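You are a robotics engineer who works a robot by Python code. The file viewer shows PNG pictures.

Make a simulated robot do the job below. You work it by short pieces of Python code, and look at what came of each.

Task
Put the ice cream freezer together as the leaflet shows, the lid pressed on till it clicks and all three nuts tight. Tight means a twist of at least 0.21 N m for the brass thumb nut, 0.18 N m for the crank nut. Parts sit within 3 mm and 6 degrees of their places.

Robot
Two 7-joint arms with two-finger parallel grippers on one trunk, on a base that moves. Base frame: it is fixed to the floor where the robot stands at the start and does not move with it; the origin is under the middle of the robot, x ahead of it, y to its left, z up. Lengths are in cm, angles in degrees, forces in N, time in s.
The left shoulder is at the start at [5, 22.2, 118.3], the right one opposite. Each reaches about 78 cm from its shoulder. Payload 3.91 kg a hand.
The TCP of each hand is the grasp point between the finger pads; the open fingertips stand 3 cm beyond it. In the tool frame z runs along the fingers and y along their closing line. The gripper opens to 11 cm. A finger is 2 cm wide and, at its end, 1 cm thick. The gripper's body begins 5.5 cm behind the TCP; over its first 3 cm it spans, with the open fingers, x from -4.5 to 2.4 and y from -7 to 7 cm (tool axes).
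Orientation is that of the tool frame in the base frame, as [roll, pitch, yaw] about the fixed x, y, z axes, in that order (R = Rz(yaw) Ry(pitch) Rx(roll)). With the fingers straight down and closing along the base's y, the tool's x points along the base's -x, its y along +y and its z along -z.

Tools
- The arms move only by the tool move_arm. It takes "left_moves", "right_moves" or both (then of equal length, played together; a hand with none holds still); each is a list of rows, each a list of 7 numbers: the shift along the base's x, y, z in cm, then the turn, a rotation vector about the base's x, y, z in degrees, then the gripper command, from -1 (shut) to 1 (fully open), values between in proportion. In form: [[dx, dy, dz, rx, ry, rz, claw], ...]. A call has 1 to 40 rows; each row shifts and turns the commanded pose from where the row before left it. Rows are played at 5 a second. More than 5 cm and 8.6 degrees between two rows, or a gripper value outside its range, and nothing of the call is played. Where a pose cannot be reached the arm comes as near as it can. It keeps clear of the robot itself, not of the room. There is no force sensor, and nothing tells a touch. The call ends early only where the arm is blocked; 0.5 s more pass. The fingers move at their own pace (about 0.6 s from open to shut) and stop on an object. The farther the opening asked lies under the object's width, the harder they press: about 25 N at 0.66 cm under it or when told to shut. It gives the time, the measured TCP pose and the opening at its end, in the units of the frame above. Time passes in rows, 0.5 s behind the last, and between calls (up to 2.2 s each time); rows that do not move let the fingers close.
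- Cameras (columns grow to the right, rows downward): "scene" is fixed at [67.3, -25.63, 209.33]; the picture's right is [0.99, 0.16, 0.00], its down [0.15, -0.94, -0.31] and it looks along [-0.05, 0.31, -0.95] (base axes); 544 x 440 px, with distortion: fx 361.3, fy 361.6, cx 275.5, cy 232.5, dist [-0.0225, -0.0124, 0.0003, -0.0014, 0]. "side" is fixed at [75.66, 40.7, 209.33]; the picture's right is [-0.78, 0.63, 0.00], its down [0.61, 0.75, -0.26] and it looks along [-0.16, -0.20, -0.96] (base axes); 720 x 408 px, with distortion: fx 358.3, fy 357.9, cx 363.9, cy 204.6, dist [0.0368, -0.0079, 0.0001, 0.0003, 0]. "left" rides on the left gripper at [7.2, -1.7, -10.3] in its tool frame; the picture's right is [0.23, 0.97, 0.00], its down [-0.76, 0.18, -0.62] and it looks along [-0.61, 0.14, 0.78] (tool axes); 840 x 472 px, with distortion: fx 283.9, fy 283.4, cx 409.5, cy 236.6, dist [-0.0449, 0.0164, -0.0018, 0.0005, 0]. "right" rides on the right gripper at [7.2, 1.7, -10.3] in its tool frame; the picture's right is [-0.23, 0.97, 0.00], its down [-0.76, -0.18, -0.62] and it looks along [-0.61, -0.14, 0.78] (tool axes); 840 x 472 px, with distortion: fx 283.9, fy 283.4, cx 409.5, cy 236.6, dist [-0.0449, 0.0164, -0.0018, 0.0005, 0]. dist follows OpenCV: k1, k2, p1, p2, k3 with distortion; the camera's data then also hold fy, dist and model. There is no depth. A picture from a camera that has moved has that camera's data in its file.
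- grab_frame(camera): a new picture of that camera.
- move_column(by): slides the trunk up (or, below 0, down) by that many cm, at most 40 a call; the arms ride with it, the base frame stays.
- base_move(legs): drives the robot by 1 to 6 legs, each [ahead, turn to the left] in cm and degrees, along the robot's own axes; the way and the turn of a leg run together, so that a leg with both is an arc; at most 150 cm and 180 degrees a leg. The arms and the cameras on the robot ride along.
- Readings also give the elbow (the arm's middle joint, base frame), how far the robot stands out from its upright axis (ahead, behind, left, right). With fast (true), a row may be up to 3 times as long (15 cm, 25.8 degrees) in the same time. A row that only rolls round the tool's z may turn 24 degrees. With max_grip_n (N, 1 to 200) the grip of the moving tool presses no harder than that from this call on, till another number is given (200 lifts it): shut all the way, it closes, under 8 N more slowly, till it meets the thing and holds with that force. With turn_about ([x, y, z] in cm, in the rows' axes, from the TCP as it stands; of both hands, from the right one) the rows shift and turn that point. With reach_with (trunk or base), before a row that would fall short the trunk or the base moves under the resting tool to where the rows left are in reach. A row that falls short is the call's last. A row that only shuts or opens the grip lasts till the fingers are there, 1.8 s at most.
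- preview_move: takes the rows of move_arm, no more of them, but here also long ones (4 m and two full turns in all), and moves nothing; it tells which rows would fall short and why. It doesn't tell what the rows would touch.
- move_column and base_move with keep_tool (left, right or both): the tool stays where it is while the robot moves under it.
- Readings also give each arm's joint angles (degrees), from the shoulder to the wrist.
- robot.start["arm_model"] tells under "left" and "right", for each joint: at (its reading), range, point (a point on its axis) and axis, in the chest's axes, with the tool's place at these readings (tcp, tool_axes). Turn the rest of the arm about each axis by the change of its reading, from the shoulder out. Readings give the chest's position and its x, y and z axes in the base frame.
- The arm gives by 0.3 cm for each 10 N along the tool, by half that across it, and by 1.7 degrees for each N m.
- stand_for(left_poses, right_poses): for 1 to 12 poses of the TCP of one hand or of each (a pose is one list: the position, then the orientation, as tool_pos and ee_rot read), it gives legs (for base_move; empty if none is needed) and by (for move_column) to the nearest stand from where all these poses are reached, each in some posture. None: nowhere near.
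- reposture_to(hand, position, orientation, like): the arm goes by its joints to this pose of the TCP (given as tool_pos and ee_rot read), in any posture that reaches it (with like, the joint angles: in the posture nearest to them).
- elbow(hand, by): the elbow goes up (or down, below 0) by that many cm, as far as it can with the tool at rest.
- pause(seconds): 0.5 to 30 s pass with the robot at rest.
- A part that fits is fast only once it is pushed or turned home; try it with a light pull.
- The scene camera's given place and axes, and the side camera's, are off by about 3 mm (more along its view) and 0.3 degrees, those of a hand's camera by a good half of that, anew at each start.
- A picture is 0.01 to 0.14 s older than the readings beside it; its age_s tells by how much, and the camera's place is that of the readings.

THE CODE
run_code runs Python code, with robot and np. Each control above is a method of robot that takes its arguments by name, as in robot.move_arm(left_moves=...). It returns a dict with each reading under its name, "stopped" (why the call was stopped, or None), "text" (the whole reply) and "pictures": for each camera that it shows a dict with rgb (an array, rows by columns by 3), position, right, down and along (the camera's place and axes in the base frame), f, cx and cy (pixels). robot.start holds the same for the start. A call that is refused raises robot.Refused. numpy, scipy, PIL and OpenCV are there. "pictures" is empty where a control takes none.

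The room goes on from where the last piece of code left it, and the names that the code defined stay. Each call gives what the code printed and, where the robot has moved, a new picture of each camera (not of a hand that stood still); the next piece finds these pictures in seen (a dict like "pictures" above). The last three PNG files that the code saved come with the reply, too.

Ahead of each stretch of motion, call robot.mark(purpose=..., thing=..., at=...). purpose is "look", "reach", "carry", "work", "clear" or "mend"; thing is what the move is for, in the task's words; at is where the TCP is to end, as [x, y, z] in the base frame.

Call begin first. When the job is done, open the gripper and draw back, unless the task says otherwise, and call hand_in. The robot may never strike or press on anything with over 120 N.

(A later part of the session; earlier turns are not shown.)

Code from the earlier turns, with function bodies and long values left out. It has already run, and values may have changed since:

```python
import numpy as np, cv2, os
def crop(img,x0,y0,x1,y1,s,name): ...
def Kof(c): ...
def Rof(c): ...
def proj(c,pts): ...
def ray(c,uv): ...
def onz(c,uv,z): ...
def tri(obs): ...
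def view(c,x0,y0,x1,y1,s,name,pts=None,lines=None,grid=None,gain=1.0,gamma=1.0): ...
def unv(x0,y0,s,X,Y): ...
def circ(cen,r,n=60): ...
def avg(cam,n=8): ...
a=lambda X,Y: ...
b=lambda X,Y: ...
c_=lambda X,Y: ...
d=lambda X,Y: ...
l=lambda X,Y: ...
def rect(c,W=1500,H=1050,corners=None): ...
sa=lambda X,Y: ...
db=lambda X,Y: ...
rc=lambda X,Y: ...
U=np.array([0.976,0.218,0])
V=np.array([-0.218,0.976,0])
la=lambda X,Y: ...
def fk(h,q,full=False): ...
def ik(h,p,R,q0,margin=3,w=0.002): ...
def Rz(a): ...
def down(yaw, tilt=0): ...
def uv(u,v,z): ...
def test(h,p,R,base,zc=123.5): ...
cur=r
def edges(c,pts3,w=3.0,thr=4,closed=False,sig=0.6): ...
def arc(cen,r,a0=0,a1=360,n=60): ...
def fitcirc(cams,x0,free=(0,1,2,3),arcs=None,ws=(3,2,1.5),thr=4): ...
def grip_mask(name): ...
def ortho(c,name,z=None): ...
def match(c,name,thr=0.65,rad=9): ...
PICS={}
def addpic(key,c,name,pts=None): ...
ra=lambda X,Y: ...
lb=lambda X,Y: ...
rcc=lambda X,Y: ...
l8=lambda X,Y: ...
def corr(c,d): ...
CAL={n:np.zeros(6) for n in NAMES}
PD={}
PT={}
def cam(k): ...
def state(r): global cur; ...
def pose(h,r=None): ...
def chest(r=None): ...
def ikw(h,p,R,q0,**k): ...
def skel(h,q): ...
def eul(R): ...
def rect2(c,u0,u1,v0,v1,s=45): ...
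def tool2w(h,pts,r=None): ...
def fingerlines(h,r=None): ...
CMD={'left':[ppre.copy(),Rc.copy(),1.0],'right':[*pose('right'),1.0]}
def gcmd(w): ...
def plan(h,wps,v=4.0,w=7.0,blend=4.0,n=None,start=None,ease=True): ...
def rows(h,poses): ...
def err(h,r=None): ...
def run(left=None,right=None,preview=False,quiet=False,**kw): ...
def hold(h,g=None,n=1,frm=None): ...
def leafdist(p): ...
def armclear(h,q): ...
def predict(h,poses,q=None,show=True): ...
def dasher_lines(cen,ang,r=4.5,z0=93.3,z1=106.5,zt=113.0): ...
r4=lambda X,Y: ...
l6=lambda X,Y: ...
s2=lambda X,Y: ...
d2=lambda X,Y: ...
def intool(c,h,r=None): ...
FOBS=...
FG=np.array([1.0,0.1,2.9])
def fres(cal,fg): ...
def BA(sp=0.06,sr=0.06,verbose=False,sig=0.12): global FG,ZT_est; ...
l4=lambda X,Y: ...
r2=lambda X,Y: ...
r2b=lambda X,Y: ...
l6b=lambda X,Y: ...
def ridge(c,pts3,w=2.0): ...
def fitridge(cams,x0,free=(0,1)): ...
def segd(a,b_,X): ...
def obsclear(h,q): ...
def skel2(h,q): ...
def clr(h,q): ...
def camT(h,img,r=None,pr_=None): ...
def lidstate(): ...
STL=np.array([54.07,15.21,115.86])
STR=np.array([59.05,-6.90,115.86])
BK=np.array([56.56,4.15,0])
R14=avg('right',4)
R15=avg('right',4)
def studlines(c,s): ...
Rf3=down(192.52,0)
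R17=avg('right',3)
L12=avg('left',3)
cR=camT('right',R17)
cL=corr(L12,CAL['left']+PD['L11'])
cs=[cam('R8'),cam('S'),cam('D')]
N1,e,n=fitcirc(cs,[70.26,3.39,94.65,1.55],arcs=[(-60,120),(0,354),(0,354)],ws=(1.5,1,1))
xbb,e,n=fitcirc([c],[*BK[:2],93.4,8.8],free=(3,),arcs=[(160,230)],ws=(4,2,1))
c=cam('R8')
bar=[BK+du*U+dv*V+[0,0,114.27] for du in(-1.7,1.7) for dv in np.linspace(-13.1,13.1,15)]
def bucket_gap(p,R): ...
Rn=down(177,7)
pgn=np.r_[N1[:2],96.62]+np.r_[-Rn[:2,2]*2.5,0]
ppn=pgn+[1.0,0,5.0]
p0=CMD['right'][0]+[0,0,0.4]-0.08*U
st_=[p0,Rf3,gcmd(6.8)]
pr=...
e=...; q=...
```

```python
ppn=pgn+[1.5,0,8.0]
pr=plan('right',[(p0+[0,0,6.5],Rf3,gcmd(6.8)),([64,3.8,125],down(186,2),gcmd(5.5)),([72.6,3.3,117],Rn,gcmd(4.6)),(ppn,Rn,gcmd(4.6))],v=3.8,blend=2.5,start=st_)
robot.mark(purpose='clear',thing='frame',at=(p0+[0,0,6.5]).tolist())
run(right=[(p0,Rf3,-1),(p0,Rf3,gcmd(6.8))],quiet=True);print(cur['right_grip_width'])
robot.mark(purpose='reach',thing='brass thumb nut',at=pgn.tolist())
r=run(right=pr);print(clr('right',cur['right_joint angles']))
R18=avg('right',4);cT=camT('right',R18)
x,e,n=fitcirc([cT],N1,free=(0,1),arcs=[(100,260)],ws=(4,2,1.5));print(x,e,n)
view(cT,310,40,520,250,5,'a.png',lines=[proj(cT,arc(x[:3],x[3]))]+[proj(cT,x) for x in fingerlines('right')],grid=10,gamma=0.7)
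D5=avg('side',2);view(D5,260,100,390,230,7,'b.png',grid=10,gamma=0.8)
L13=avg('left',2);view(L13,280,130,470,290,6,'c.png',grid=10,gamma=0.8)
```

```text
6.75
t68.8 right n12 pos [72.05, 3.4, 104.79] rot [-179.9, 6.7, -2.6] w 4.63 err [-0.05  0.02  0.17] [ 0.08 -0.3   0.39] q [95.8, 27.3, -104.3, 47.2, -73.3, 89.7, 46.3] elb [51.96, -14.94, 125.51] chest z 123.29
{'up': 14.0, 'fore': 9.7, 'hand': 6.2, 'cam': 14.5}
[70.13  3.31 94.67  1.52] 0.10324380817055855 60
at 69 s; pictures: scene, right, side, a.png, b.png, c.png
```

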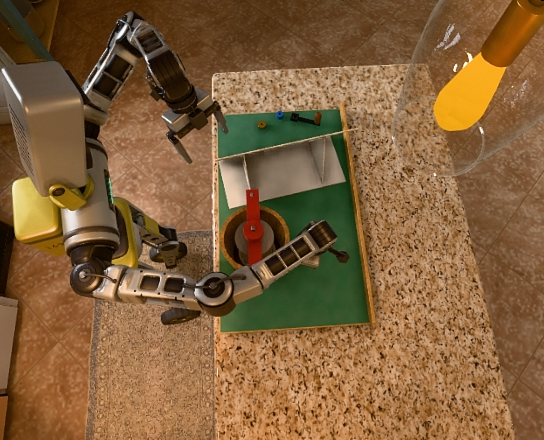

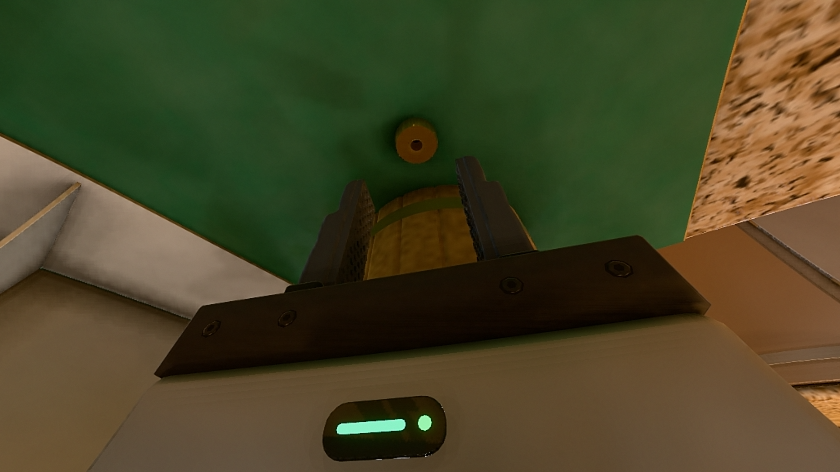

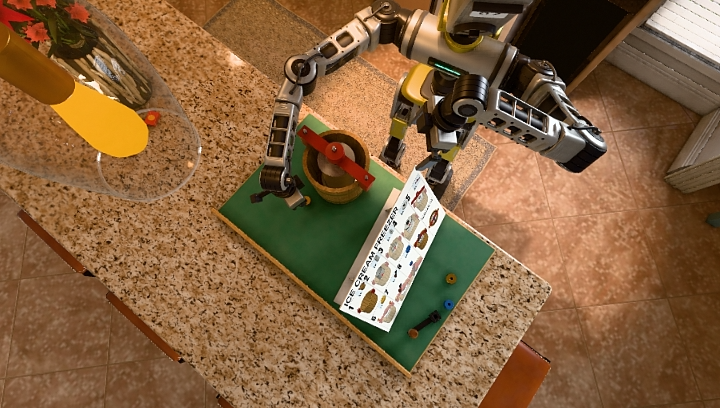

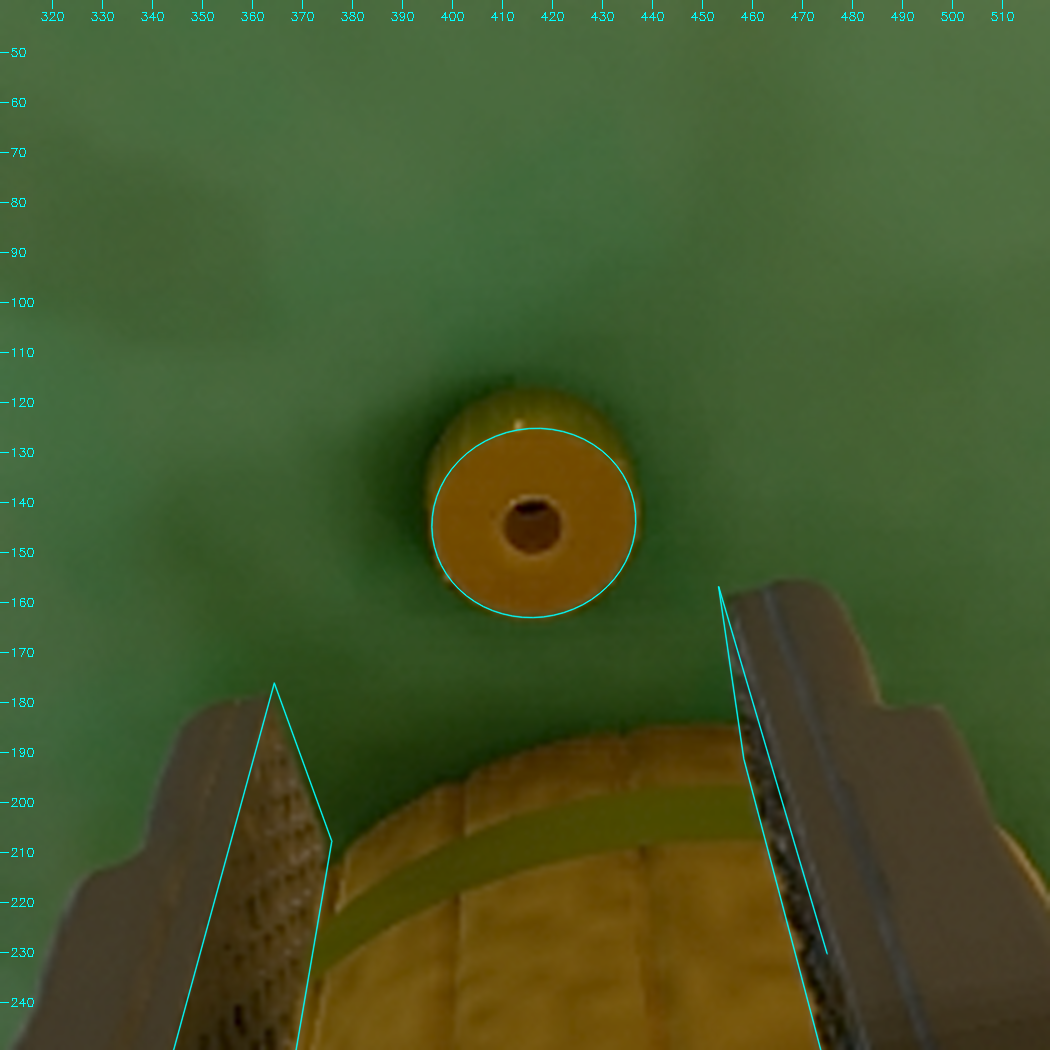

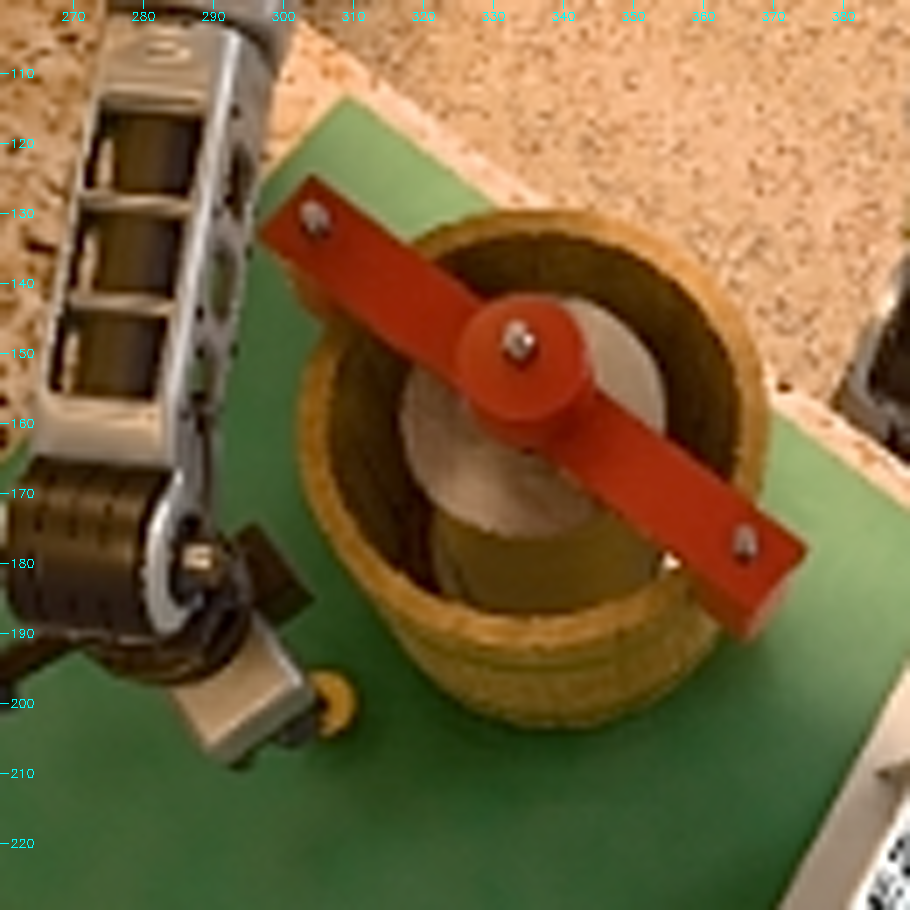

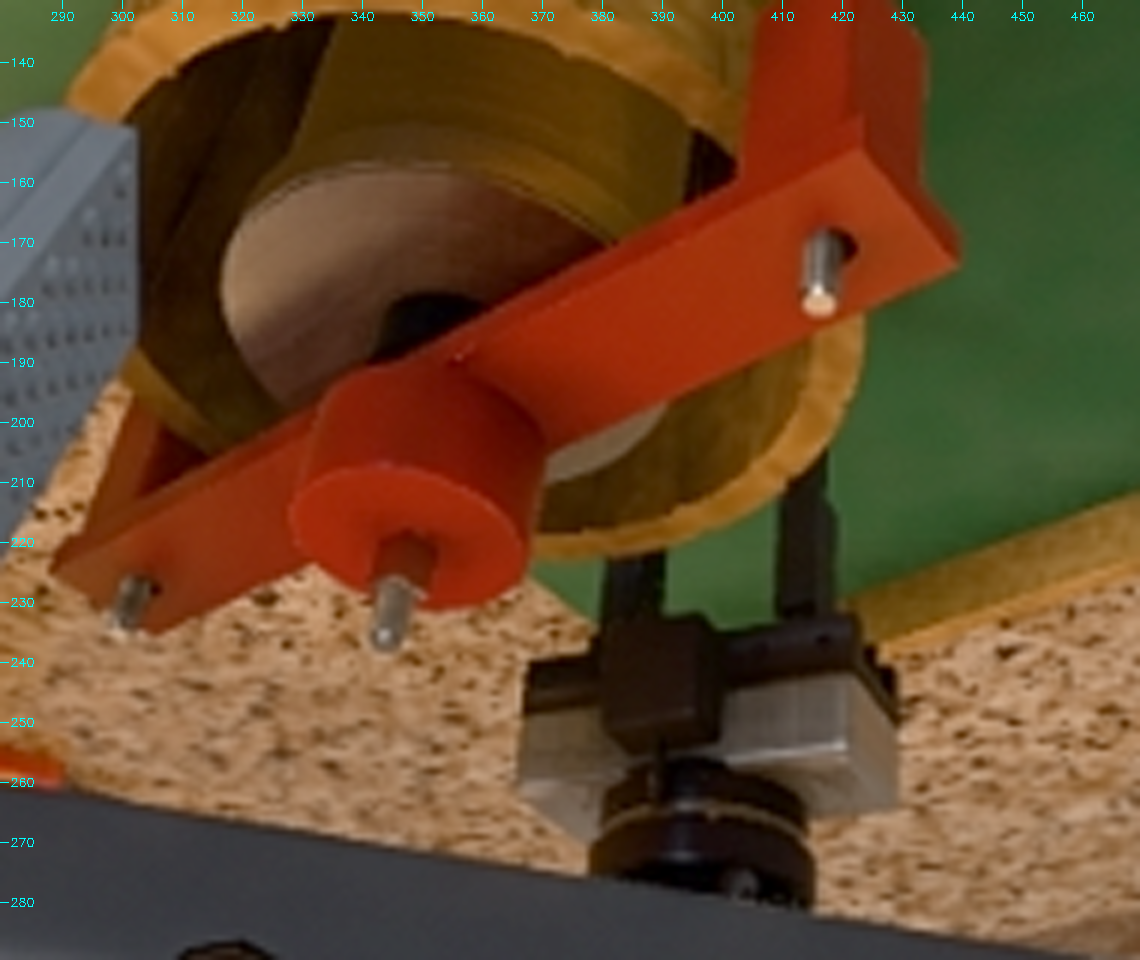

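```python
r=robot.elbow(hand='right',by=4.0);state(r);print(r['right_joint angles'],r['right_elbow'],r['right_tool_pos'],r['right_ee_rot'],r['stopped'])
q,e=ikw('right',pgn,Rn,cur['right_joint angles']);print(q.round(),clr('right',q))
if clr('right',q)['fore']>6.0:
    r=run(right=plan('right',[(pgn+[0.25,-0.03,2.0],Rn,None)],v=2.2));print(clr('right',cur['right_joint angles']))
    R19=avg('right',3);cT=camT('right',R19)
    x,e,n=fitcirc([cT],N1,free=(0,1),arcs=[(100,260)],ws=(4,2,1.5));print(x,e,n)
    print(fitcirc([cT],[*x[:3],0.44],free=(0,1,3),ws=(3,2,1.5)))
    view(cT,330,90,500,250,6,'a.png',lines=[proj(cT,arc(x[:3],x[3])),proj(cT,arc([*x[:2],93.4],1.6))]+[proj(cT,x) for x in fingerlines('right')],grid=10,gamma=0.7)
    q,e=ikw('right',pgn,Rn,cur['right_joint angles']);print(q.round(),clr('right',q))
```

```text
[105.8, 22.4, -132.1, 46.9, -49.1, 81.0, 41.1] [51.6, -13.27, 129.57] [72.06, 3.45, 104.81] [-179.9, 6.7, -2.6] None
[  99.   23. -134.   52.  -51.   71.   44.] {'up': 14.0, 'fore': 6.9, 'hand': 5.7, 'cam': 13.3}
t71.2 right n4 pos [70.77, 3.36, 98.6] rot [-179.9, 7.0, -2.8] w 4.63 err [-0.08  0.01 -0.02] [ 0.1  -0.01  0.19] q [98.6, 25.8, -125.3, 52.1, -58.1, 75.6, 45.6] elb [52.26, -14.43, 126.07] chest z 123.05
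{'up': 14.2, 'fore': 7.6, 'hand': 5.7, 'cam': 13.0}
[70.11  3.32 94.67  1.52] 0.19267603413138867 60
(array([70.12,  3.34, 94.67,  0.43]), np.float64(0.07260992904812757), 60)
[  97.   26. -126.   52.  -58.   74.   46.] {'up': 13.3, 'fore': 6.3, 'hand': 5.7, 'cam': 13.3}
at 71 s; pictures: scene, right, side, a.png
```

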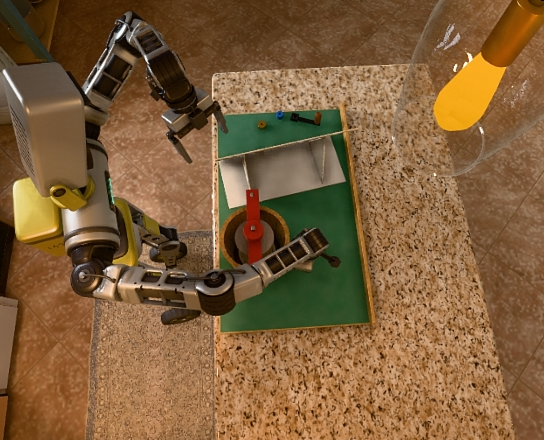

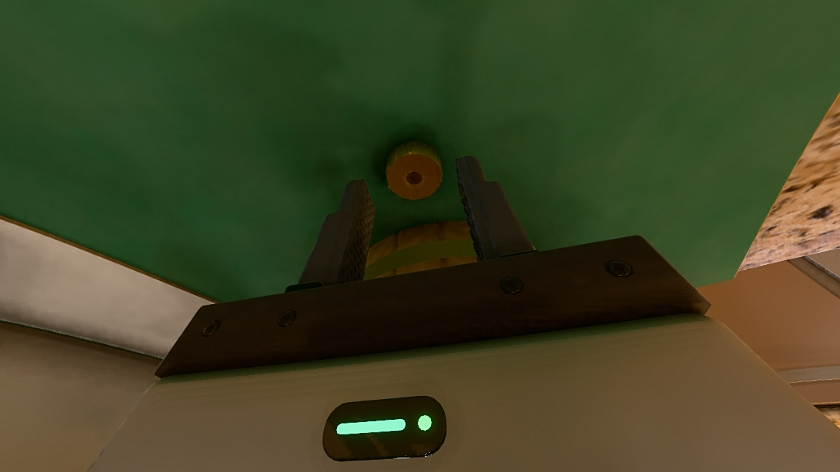

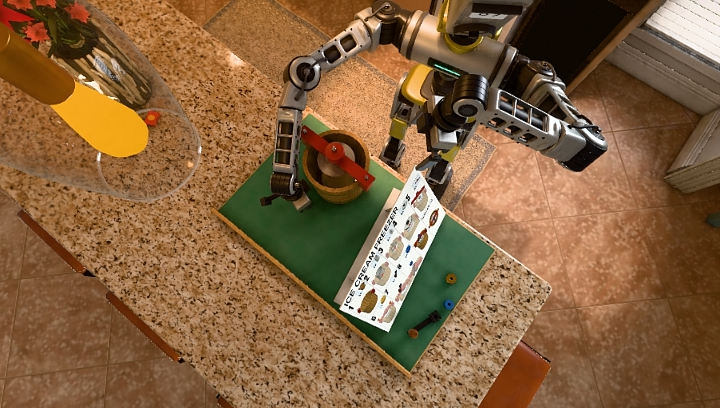

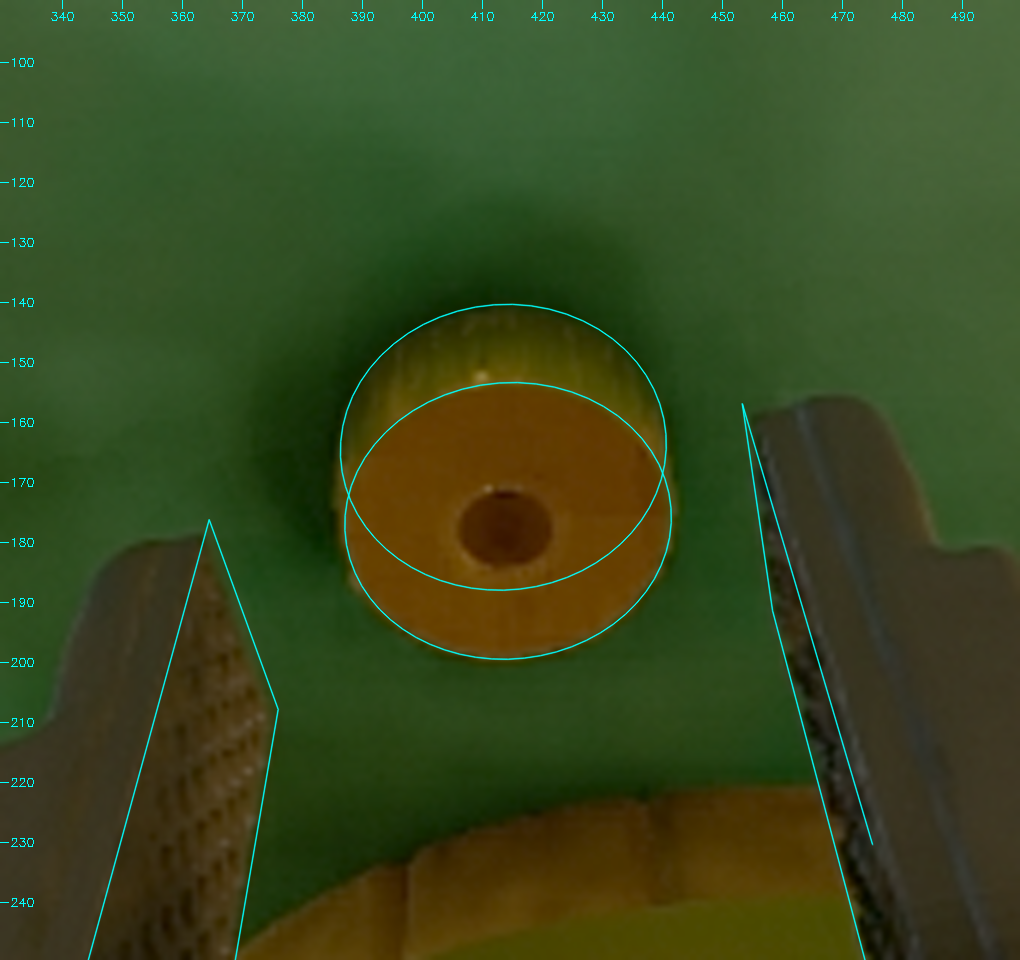

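```python
def holepx(c,x0,thr=3,ws=(5,3,2),free=(0,1,3),arcs=None):
    x,e,n=fitcirc([c],x0,free=free,ws=ws,thr=thr,arcs=arcs);return proj(c,x[:3])[0]
for k,im in(('R14',R14),('R15',R15),('R17',R17),('R18',R18),('R19',R19)): addpic(k,im,'right')
c=corr(R14,CAL['right']);PICS['R14']['obs'].update({k:holepx(c,[*PT[k],0.5]) for k in('frameHoleNear','frameHoleFar')});PICS['R14']['obs']['frameStudTop']=unv(200,20,3,630,474)
for k in('R2','R11','R12','R1'):
    for p in('frameHoleNear','frameHoleFar'):
        if p in PICS[k]['obs']: PICS[k]['obs'][p]=holepx(cam(k),[*PT[p],0.5],ws=(2,1.5))
for k in('R18','R19','R8'): PICS[k]['obs']['nut1']=holepx(cam(k),[70.2,3.35,94.67,0.43],ws=(4,2,1.5) if k!='R8' else (2,1.5))
PICS['R17']['obs'].update({'studL top':unv(150,40,2.6,181,510),'studR top':unv(150,40,2.6,1329,281)})
for k in('R3','R8'): PICS[k]['obs']['lid hole']=holepx(cam(k),[82.62,2.28,96.2,0.6],thr=2,ws=(2,1.5))
for k in('S','D','L1','L6','R1'): PICS[k]['obs'].pop('lid hole',None)
PICS['L4']['obs'].pop('studR top',None);PICS['R1']['obs'].pop('frameStudTop',None)
FO=list(FOBS)
BA(sp=0.08);print('with fingers',CAL['right'],CAL['left'],FG,PT['nut1'],PT['studR top'],PT['frameHoleNear'],ZT_est)
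FOBS=[FO[0],FO[8]]
BA(sp=0.08);print('without',CAL['right'],CAL['left'],PT['nut1'],PT['studR top'],PT['frameHoleNear'],ZT_est)
for k in PICS:
    if k[0]=='R': print(k,PD[k],len(PICS[k]['obs']))
FOBS=FO;FG=np.array([.96,.1,2.9])
```

```text
R14 10
R15 3
R17 0
R18 2
code12:15: RuntimeWarning: overflow encountered in cast
  m=proj(c,pts).reshape(GU.shape+(2,)).astype(np.float32)
R19 0
with fingers [-0.13  0.26  0.01 -0.19 -0.08 -0.05] [ 0.02  0.01 -0.06  0.04 -0.14 -0.03] [0.95 0.08 2.82] [70.23  3.51 94.68] [ 59.05  -6.9  115.9 ] [ 53.48 -17.32  94.3 ] 92.13455566196684
without [-0.07  0.3   0.01 -0.19 -0.08 -0.04] [ 0.09  0.   -0.07  0.04 -0.15 -0.03] [70.2   3.49 94.71] [ 59.02  -6.89 115.93] [ 53.45 -17.3   94.33] 92.15886836462013
R0 [ 0.04 -0.01  0.03 -0.01 -0.01  0.02] 8
R1 [ 0.03 -0.   -0.02  0.08 -0.02 -0.01] 52
R2 [ 0.05  0.02 -0.04 -0.07  0.04  0.05] 100
R3 [-0.05  0.01 -0.06 -0.02 -0.06 -0.03] 51
R8 [-0.05  0.04  0.    0.03 -0.05  0.02] 47
R11 [-0.08  0.04  0.01 -0.01  0.01  0.03] 22
R7 [-0.05  0.07  0.06 -0.06  0.13 -0.05] 7
R12 [ 0.07 -0.01  0.06  0.03  0.02 -0.01] 13
R13 [ 0.07  0.04 -0.    0.01 -0.    0.03] 4
R16 [-0.04  0.01  0.02 -0.01  0.02 -0.05] 4
R14 [-0.06 -0.03 -0.11 -0.02 -0.05  0.03] 13
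R15 [ 0.    0.01  0.01 -0.02 -0.03  0.02] 3
R17 [-0.03  0.05  0.01 -0.01 -0.01 -0.01] 2
R18 [-0.03 -0.16  0.01  0.04 -0.02 -0.05] 3
R19 [ 0.04  0.   -0.   -0.    0.01  0.  ] 1
at 71 s; pictures: none, as the robot has not moved
```

```python
BA(sp=0.08)
pg5=CMD['right'][0]+[-0.28,-0.03,0];pg5[2]=96.65
ps=plan('right',[(pg5,Rn,gcmd(4.3))],n=2,ease=False)
r=run(right=ps+hold('right',-1,frm=ps[-1]));print(clr('right',cur['right_joint angles']))
def nut_in_hand(h,img,guess_t,rad=1.52,hole=0.43,name='a.png',height=1.3,ztop=None):
    cT=camT(h,img);p,R=pose(h);g=p+R@guess_t
    if ztop is not None: g[2]=ztop
    xh,e,n=fitcirc([cT],[*g,hole],free=(0,1,3),ws=(6,4,2,1.5),thr=2)
    t=R.T@(xh[:3]-p);print('hole',xh,round(e,2),n,'in tool',t)
    if name: view(cT,340,110,490,260,6,name,lines=[proj(cT,arc(xh[:3],xh[3])),proj(cT,arc(xh[:3],rad)),proj(cT,arc(xh[:3]-[0,0,height],rad+0.08))],grid=10,gamma=0.7)
    return t
R20=avg('right',3);pR,RR_=pose('right')
nt=nut_in_hand('right',R20,RR_.T@(np.array([70.15,3.35,94.67])-pR),ztop=94.67)
```

```text
t72.5 right n3 pos [70.47, 3.3, 96.7] rot [-179.9, 7.0, -2.8] w 3.11 err [-0.1  -0.02  0.05] [ 0.1  -0.01  0.19] q [96.8, 25.9, -125.5, 52.8, -58.7, 73.4, 46.0] elb [52.04, -14.5, 125.04] chest z 123.05
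{'up': 13.5, 'fore': 6.3, 'hand': 5.6, 'cam': 13.2}
hole [70.18  3.32 94.67  0.43] 0.09 60 in tool [-0.04 -0.    2.05]
at 73 s; pictures: scene, right, side, a.png
```

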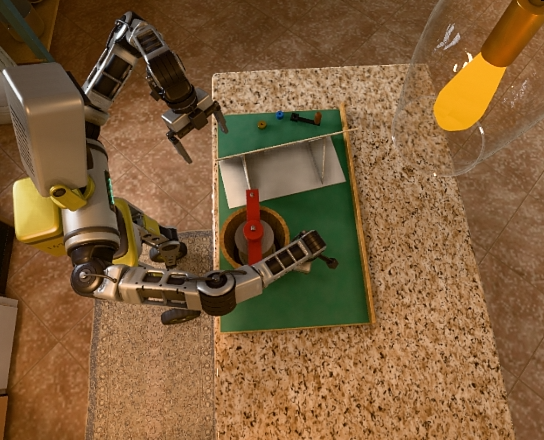

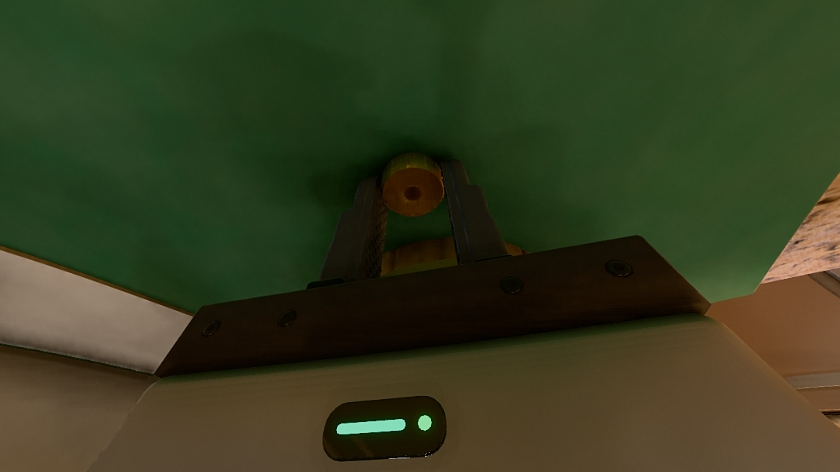

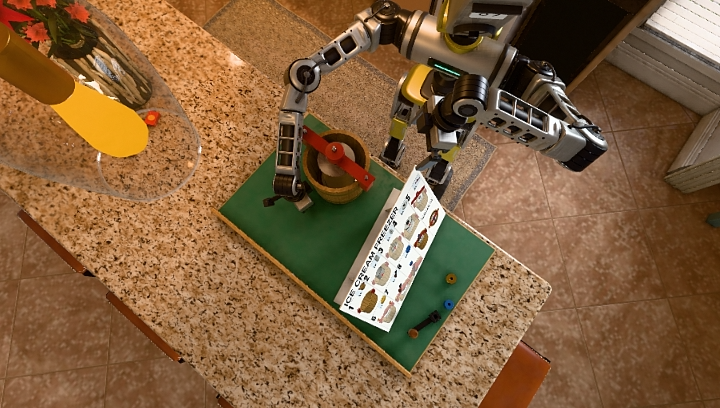

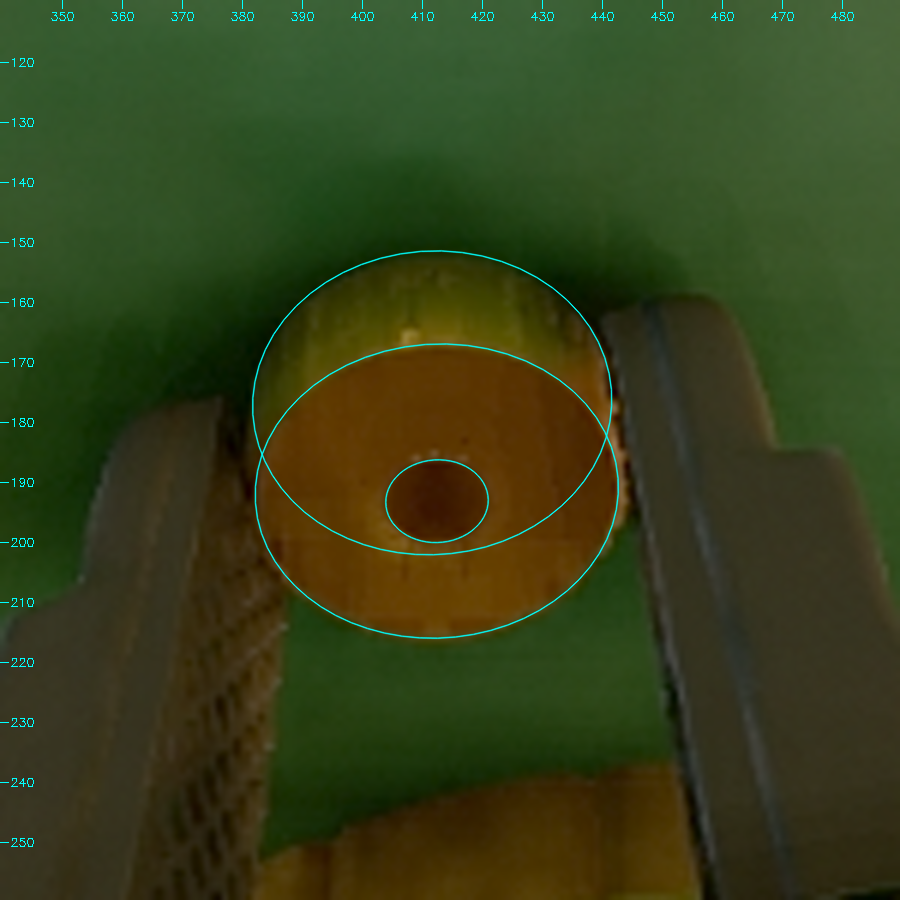

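```python
def nutpose(stud,zbot,yaw,tilt,nt,hn=1.3):
    """TCP pose that puts the held nut's axis on the stud, its underside at zbot"""
    R=down(yaw,tilt);return np.array([stud[0],stud[1],zbot+hn])-R@nt,R
PSI=400
phn,Rhn=nutpose(STR,119.6,PSI,7,nt)
wps=[(pg5+[0.5,0,4],Rn,-1),(pg5+[2.0,0,14],Rn,-1),([71.5,2.5,119],down(184,7),-1)]
for s in np.linspace(0,1,7)[1:]:
    wps.append((np.array([71.5,2.5,119])*(1-s)+phn*s+[0,0,3.2*np.sin(np.pi*min(1,s*1.0))**0.6*(1-s)**0.3],down(184+(PSI-184)*s,7),-1))
wps[-1]=(phn,Rhn,-1)
pr=plan('right',wps,v=4.2,w=8.2,blend=2.5)
q=np.array(cur['right_joint angles'])
for i,(p,R,g) in enumerate(pr):
    q,e=ikw('right',p,R,q)
    if i%2==0 or i==len(pr)-1: print(p.round(1),q.round(),round(e,2),clr('right',q),bucket_gap(p,R))
run(right=pr,preview=True)
```

```text
[70.8  3.3 98.7] [  99.   26. -125.   52.  -58.   76.   46.] 0.0 {'up': 14.3, 'fore': 7.6, 'hand': 5.7, 'cam': 13.0} 1.0
[ 72.    3.3 107. ] [ 106.   25. -124.   47.  -56.   86.   44.] 0.0 {'up': 17.1, 'fore': 12.9, 'hand': 5.9, 'cam': 15.2} 3.1
[ 72.    2.9 115.2] [ 112.   23. -122.   42.  -55.   96.   38.] 0.0 {'up': 19.9, 'fore': 18.0, 'hand': 5.5, 'cam': 20.0} 4.6
[ 71.    2.1 119.6] [ 117.   23. -121.   42.  -56.  102.   27.] 0.0 {'up': 22.1, 'fore': 20.8, 'hand': 7.6, 'cam': 22.8} 6.9
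[ 70.    1.4 120.8] [ 119.   25. -120.   47.  -58.  103.   13.] 0.0 {'up': 23.4, 'fore': 21.7, 'hand': 8.3, 'cam': 22.9} 7.7
[ 69.1   0.7 121.8] [ 121.   27. -119.   52.  -60.  104.   -0.] 0.0 {'up': 24.6, 'fore': 22.5, 'hand': 9.0, 'cam': 22.0} 8.4
[ 68.1  -0.1 122.4] [ 123.   30. -118.   58.  -63.  104.  -14.] 0.0 {'up': 25.6, 'fore': 23.0, 'hand': 9.4, 'cam': 20.6} 9.0
[ 67.2  -0.8 122.9] [ 124.   32. -116.   64.  -65.  104.  -27.] 0.0 {'up': 26.5, 'fore': 23.4, 'hand': 9.4, 'cam': 18.9} 9.5
[ 66.2  -1.5 123.2] [ 126.   36. -115.   70.  -67.  103.  -40.] 0.0 {'up': 27.3, 'fore': 23.6, 'hand': 8.8, 'cam': 16.8} 9.8
[ 65.3  -2.2 123.5] [ 127.   39. -113.   75.  -69.  103.  -54.] 0.0 {'up': 28.0, 'fore': 23.8, 'hand': 8.4, 'cam': 15.0} 10.1
[ 64.3  -2.9 123.6] [ 128.   42. -111.   81.  -70.  102.  -67.] 0.0 {'up': 28.6, 'fore': 23.8, 'hand': 7.8, 'cam': 13.6} 10.2
[ 63.4  -3.7 123.7] [ 128.   46. -110.   86.  -72.  102.  -81.] 0.0 {'up': 29.2, 'fore': 24.0, 'hand': 7.3, 'cam': 13.2} 10.3
[ 62.4  -4.4 123.7] [ 129.   49. -108.   90.  -72.  102.  -96.] 0.0 {'up': 29.7, 'fore': 24.1, 'hand': 6.5, 'cam': 13.7} 10.3
[ 61.5  -5.1 123.6] [ 129.   53. -106.   94.  -73.  101. -111.] 0.0 {'up': 30.2, 'fore': 24.3, 'hand': 5.8, 'cam': 15.0} 10.2
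[ 60.5  -5.8 123.4] [ 128.   56. -104.   97.  -72.  101. -126.] 0.0 {'up': 30.6, 'fore': 24.6, 'hand': 5.0, 'cam': 16.8} 10.0
[ 59.5  -6.5 123.1] [ 128.   59. -103.  100.  -72.  101. -141.] 0.0 {'up': 31.0, 'fore': 25.0, 'hand': 4.4, 'cam': 18.4} 9.7
[ 58.8  -7.1 122.9] [ 128.   61. -101.  102.  -71.  101. -153.] 0.0 {'up': 31.2, 'fore': 25.2, 'hand': 4.1, 'cam': 18.7} 9.5
preview 33 rows: every row is in reach
at 73 s; pictures: scene, side
```

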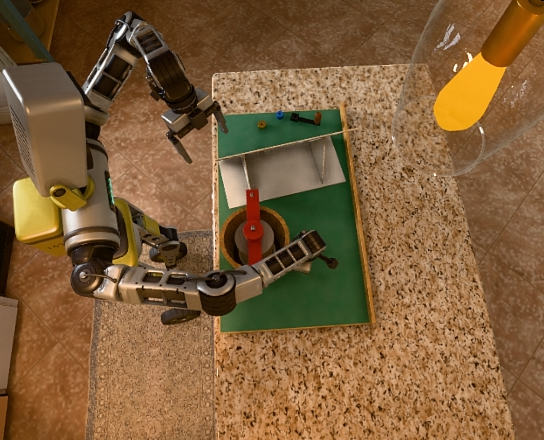

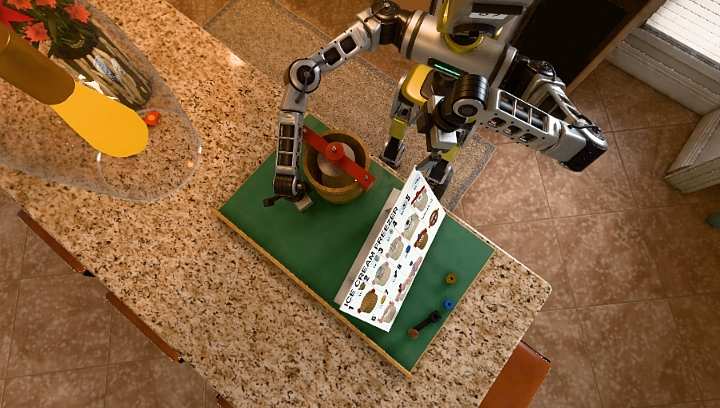

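```python
robot.mark(purpose='carry',thing='brass thumb nut',at=(phn+[0,0,-3.7]).tolist())
r=run(right=pr)
R21=avg('right',4);print(intool(R21,'right')['position'])
pR,RR_=pose('right');nt2=nut_in_hand('right',R21,nt,name=None)
cT=camT('right',R21)
view(cT,340,70,490,230,6.5,'a.png',lines=[proj(cT,arc(STR,0.3)),proj(cT,arc([*STR[:2],114.27],0.4)),proj(cT,arc(pR+RR_@nt2,1.52))],grid=10,gamma=0.7)
L14=avg('left',3);cL=corr(L14,CAL['left']+PD['L11']);view(cL,265,195,345,275,10,'b.png',lines=[proj(cL,arc(STR,0.3)),proj(cL,arc(pR+RR_@nt2-[0,0,1.3],1.6))],grid=10)
```

```text
t79.6 right n33 pos [58.61, -7.13, 122.91] rot [-180.0, 6.9, -139.9] w 3.08 err [-0.22 -0.05 -0.02] [-0.06  0.08  0.1 ] q [126.1, 61.4, -100.1, 102.7, -71.4, 101.1, -152.9] elb [45.05, -32.99, 132.52] chest z 123.43
[  7.18   1.65 -10.28]
hole [ 58.82  -6.96 120.88   0.47] 0.22 60 in tool [-0.03 -0.    2.05]
at 80 s; pictures: scene, right, side, a.png, b.png
```

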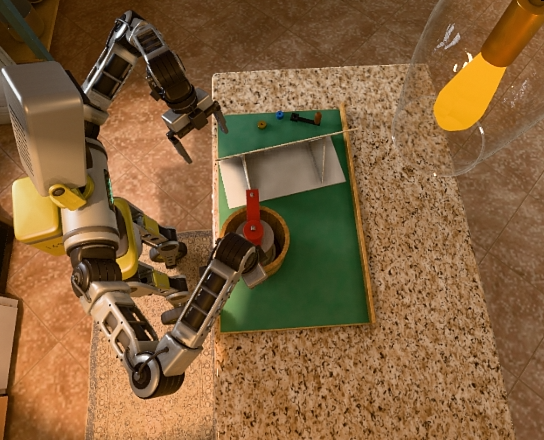

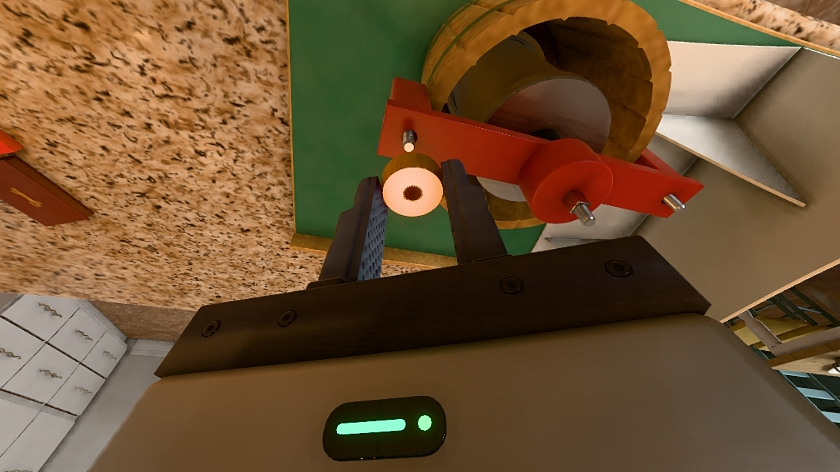

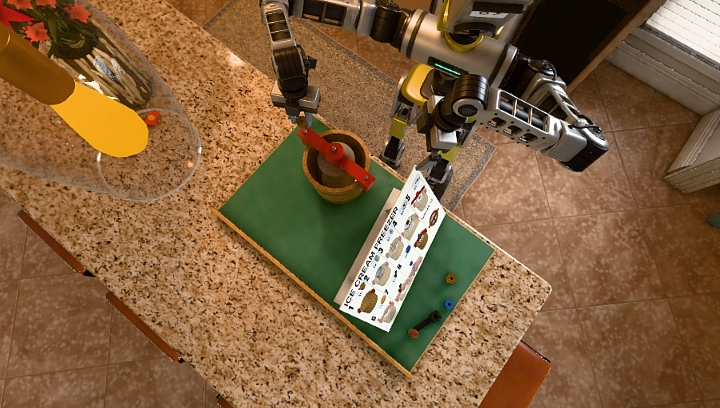

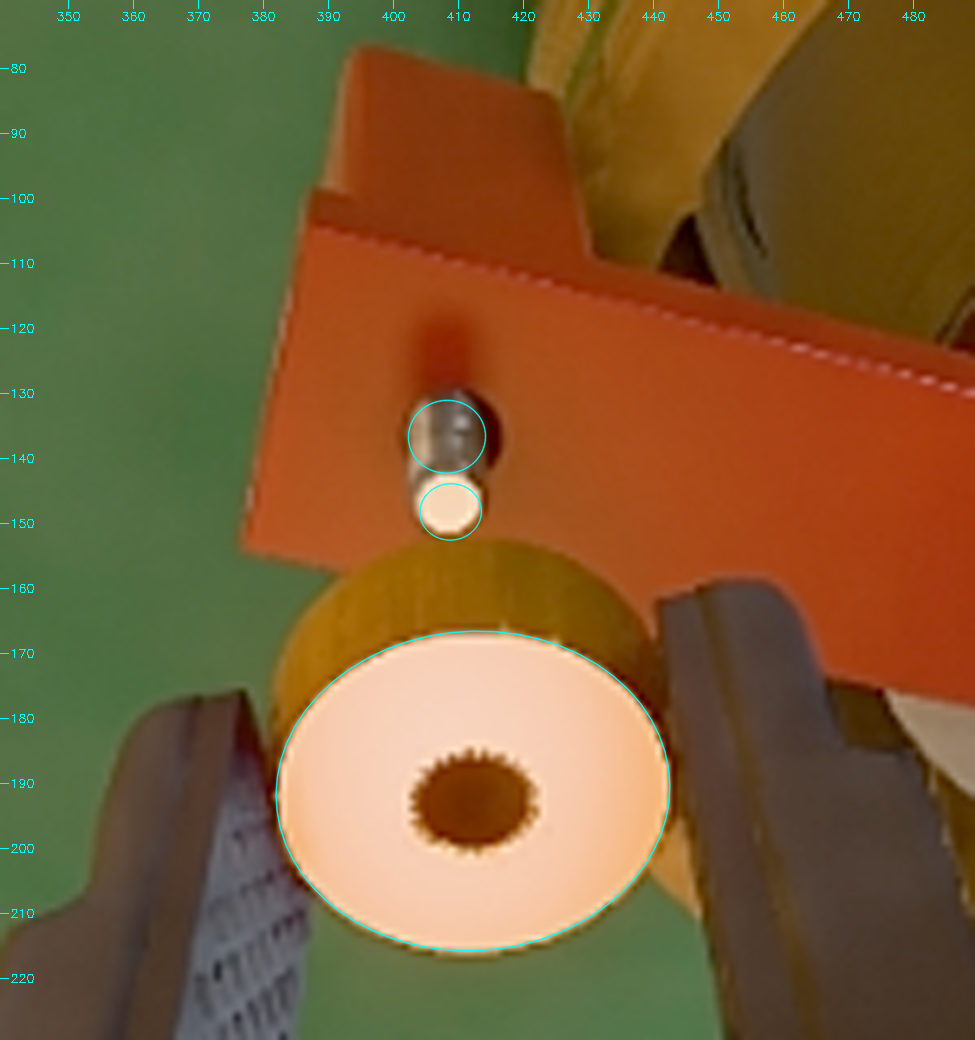

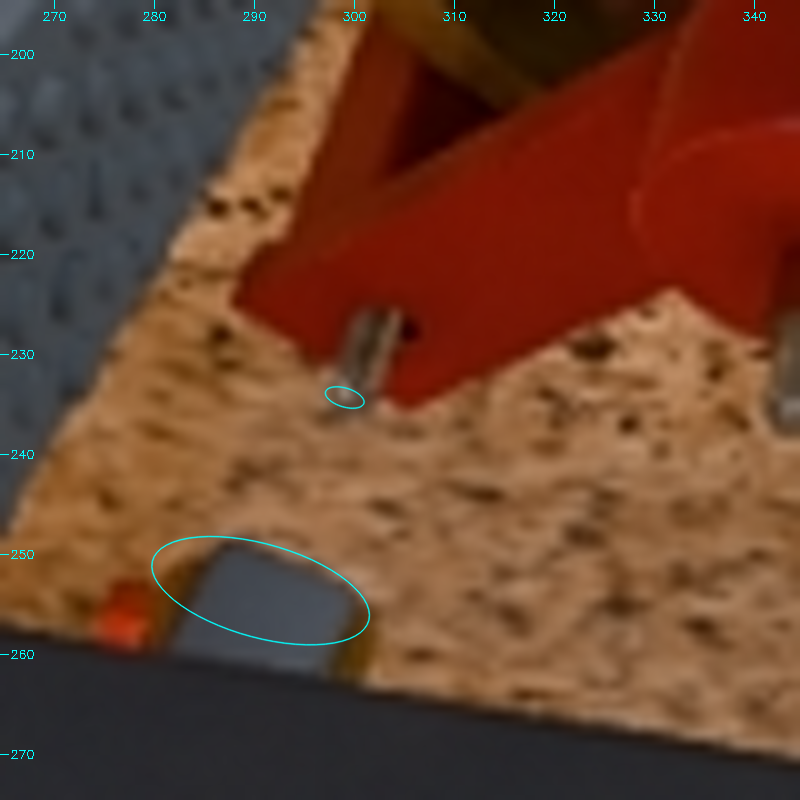

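```python
xs,e,n=fitcirc([cT],[*STR[:2],115.88,0.3],free=(0,1,3),ws=(2.5,1.5,1));print(xs,e,n)
nw=pR+RR_@nt2;d=xs[:2]-nw[:2];print(d)
nt=nt2
AX=(CMD['right'][0]+CMD['right'][1]@nt)[:2]+d;print('axis in command frame',AX)
p1,R1_=nutpose(AX,116.6,PSI,7,nt);p2,_=nutpose(AX,115.5,PSI,7,nt)
a1=plan('right',[(p1,R1_,None)],n=3,ease=False);a2=plan('right',[(p2,R1_,None)],n=3,ease=False,start=a1[-1])
r=run(right=a1+a2)
def nutlook(h,nt,stud,hn=1.3,name='a.png',rad=1.52):
    im=avg(h,3);cT=camT(h,im);p,R=pose(h);w=p+R@nt
    x,e,n=fitcirc([cT],[*w,rad],free=(0,1),ws=(5,3,1.5))
    print('nut top by reading',w,'bottom',round(w[2]-hn,2),'| seen',x[:3],'slip in tool',R.T@(x[:3]-w))
    view(cT,310,80,520,270,5,name,lines=[proj(cT,arc(w,rad)),proj(cT,arc(stud,0.3))],grid=10,gamma=0.75)
    return im
R22=nutlook('right',nt,STR)
L14=avg('left',3);cL=corr(L14,CAL['left']+PD['L11']);view(cL,265,195,345,275,10,'b.png',lines=[proj(cL,arc(STR,0.3))],grid=10)
```

```text
[ 58.97  -6.97 115.88   0.31] 0.05438251712282155 60
[ 0.15 -0.01]
axis in command frame [59.19 -6.92]
t81.0 right n6 pos [58.96, -7.04, 118.77] rot [180.0, 6.9, -139.9] w 3.08 err [-0.02  0.05 -0.06] [-0.06  0.08  0.1 ] q [121.7, 63.9, -101.4, 106.7, -75.0, 96.4, -152.2] elb [45.18, -33.78, 131.15] chest z 123.43
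nut top by reading [ 59.17  -6.87 116.74] bottom 115.44 | seen [ 59.18  -6.86 116.74] slip in tool [-0.01  0.    0.  ]
at 81 s; pictures: scene, right, side, a.png, b.png
```

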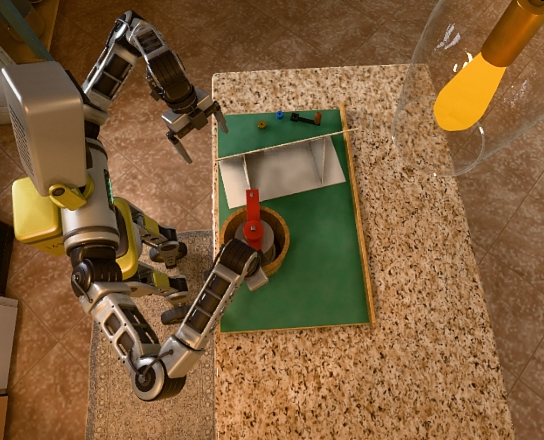

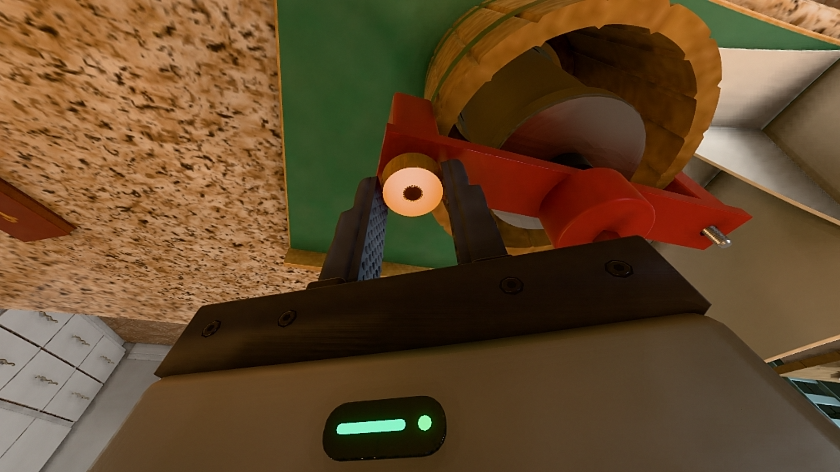

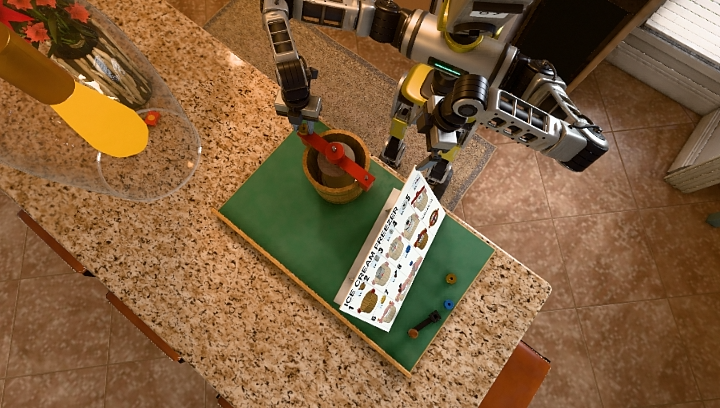

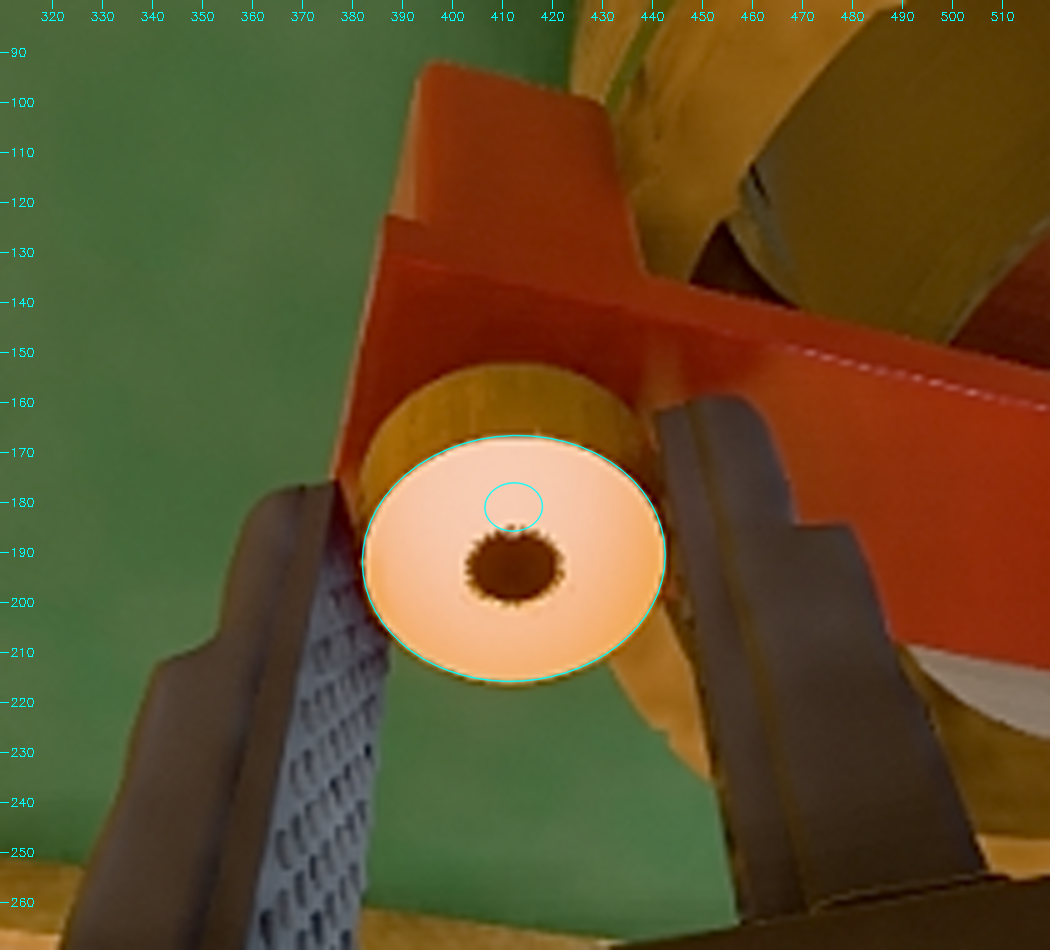

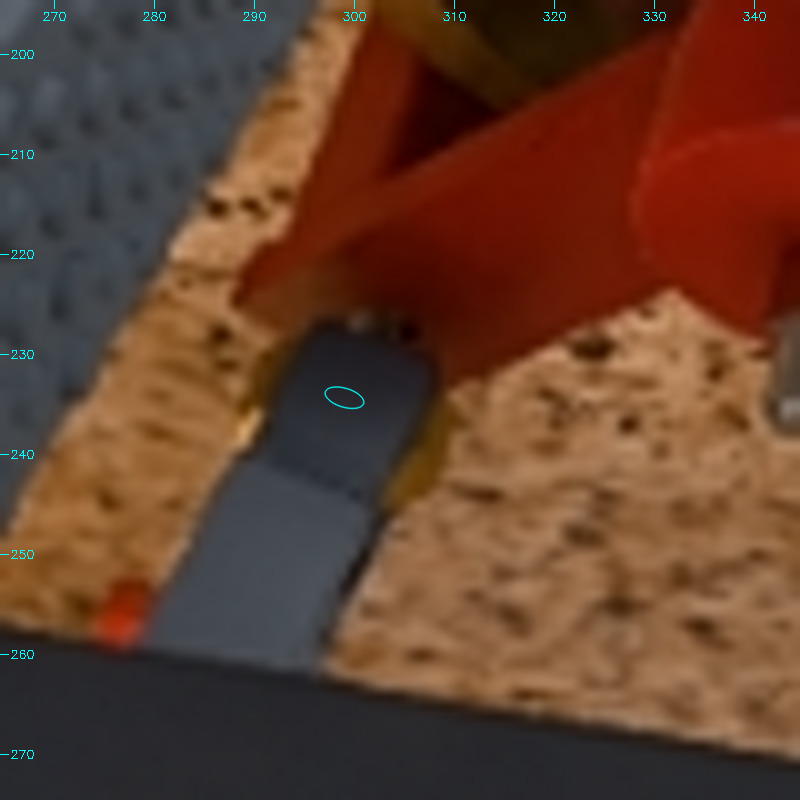

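```python
p2,_=nutpose(AX,114.45,PSI,7,nt)
r=run(right=plan('right',[(p2,R1_,None)],n=4,ease=False))
R22=nutlook('right',nt,STR)
```

```text
t82.0 right n4 pos [58.86, -7.03, 118.25] rot [180.0, 7.1, -139.9] w 3.08 err [-0.12  0.06  0.47] [ 0.06 -0.08  0.1 ] q [120.9, 64.4, -101.5, 107.5, -75.7, 95.4, -152.1] elb [45.16, -33.92, 130.43] chest z 123.41
nut top by reading [ 59.07  -6.85 116.22] bottom 114.92 | seen [ 59.08  -6.85 116.22] slip in tool [-0.01  0.    0.  ]
at 82 s; pictures: scene, right, side, a.png
```

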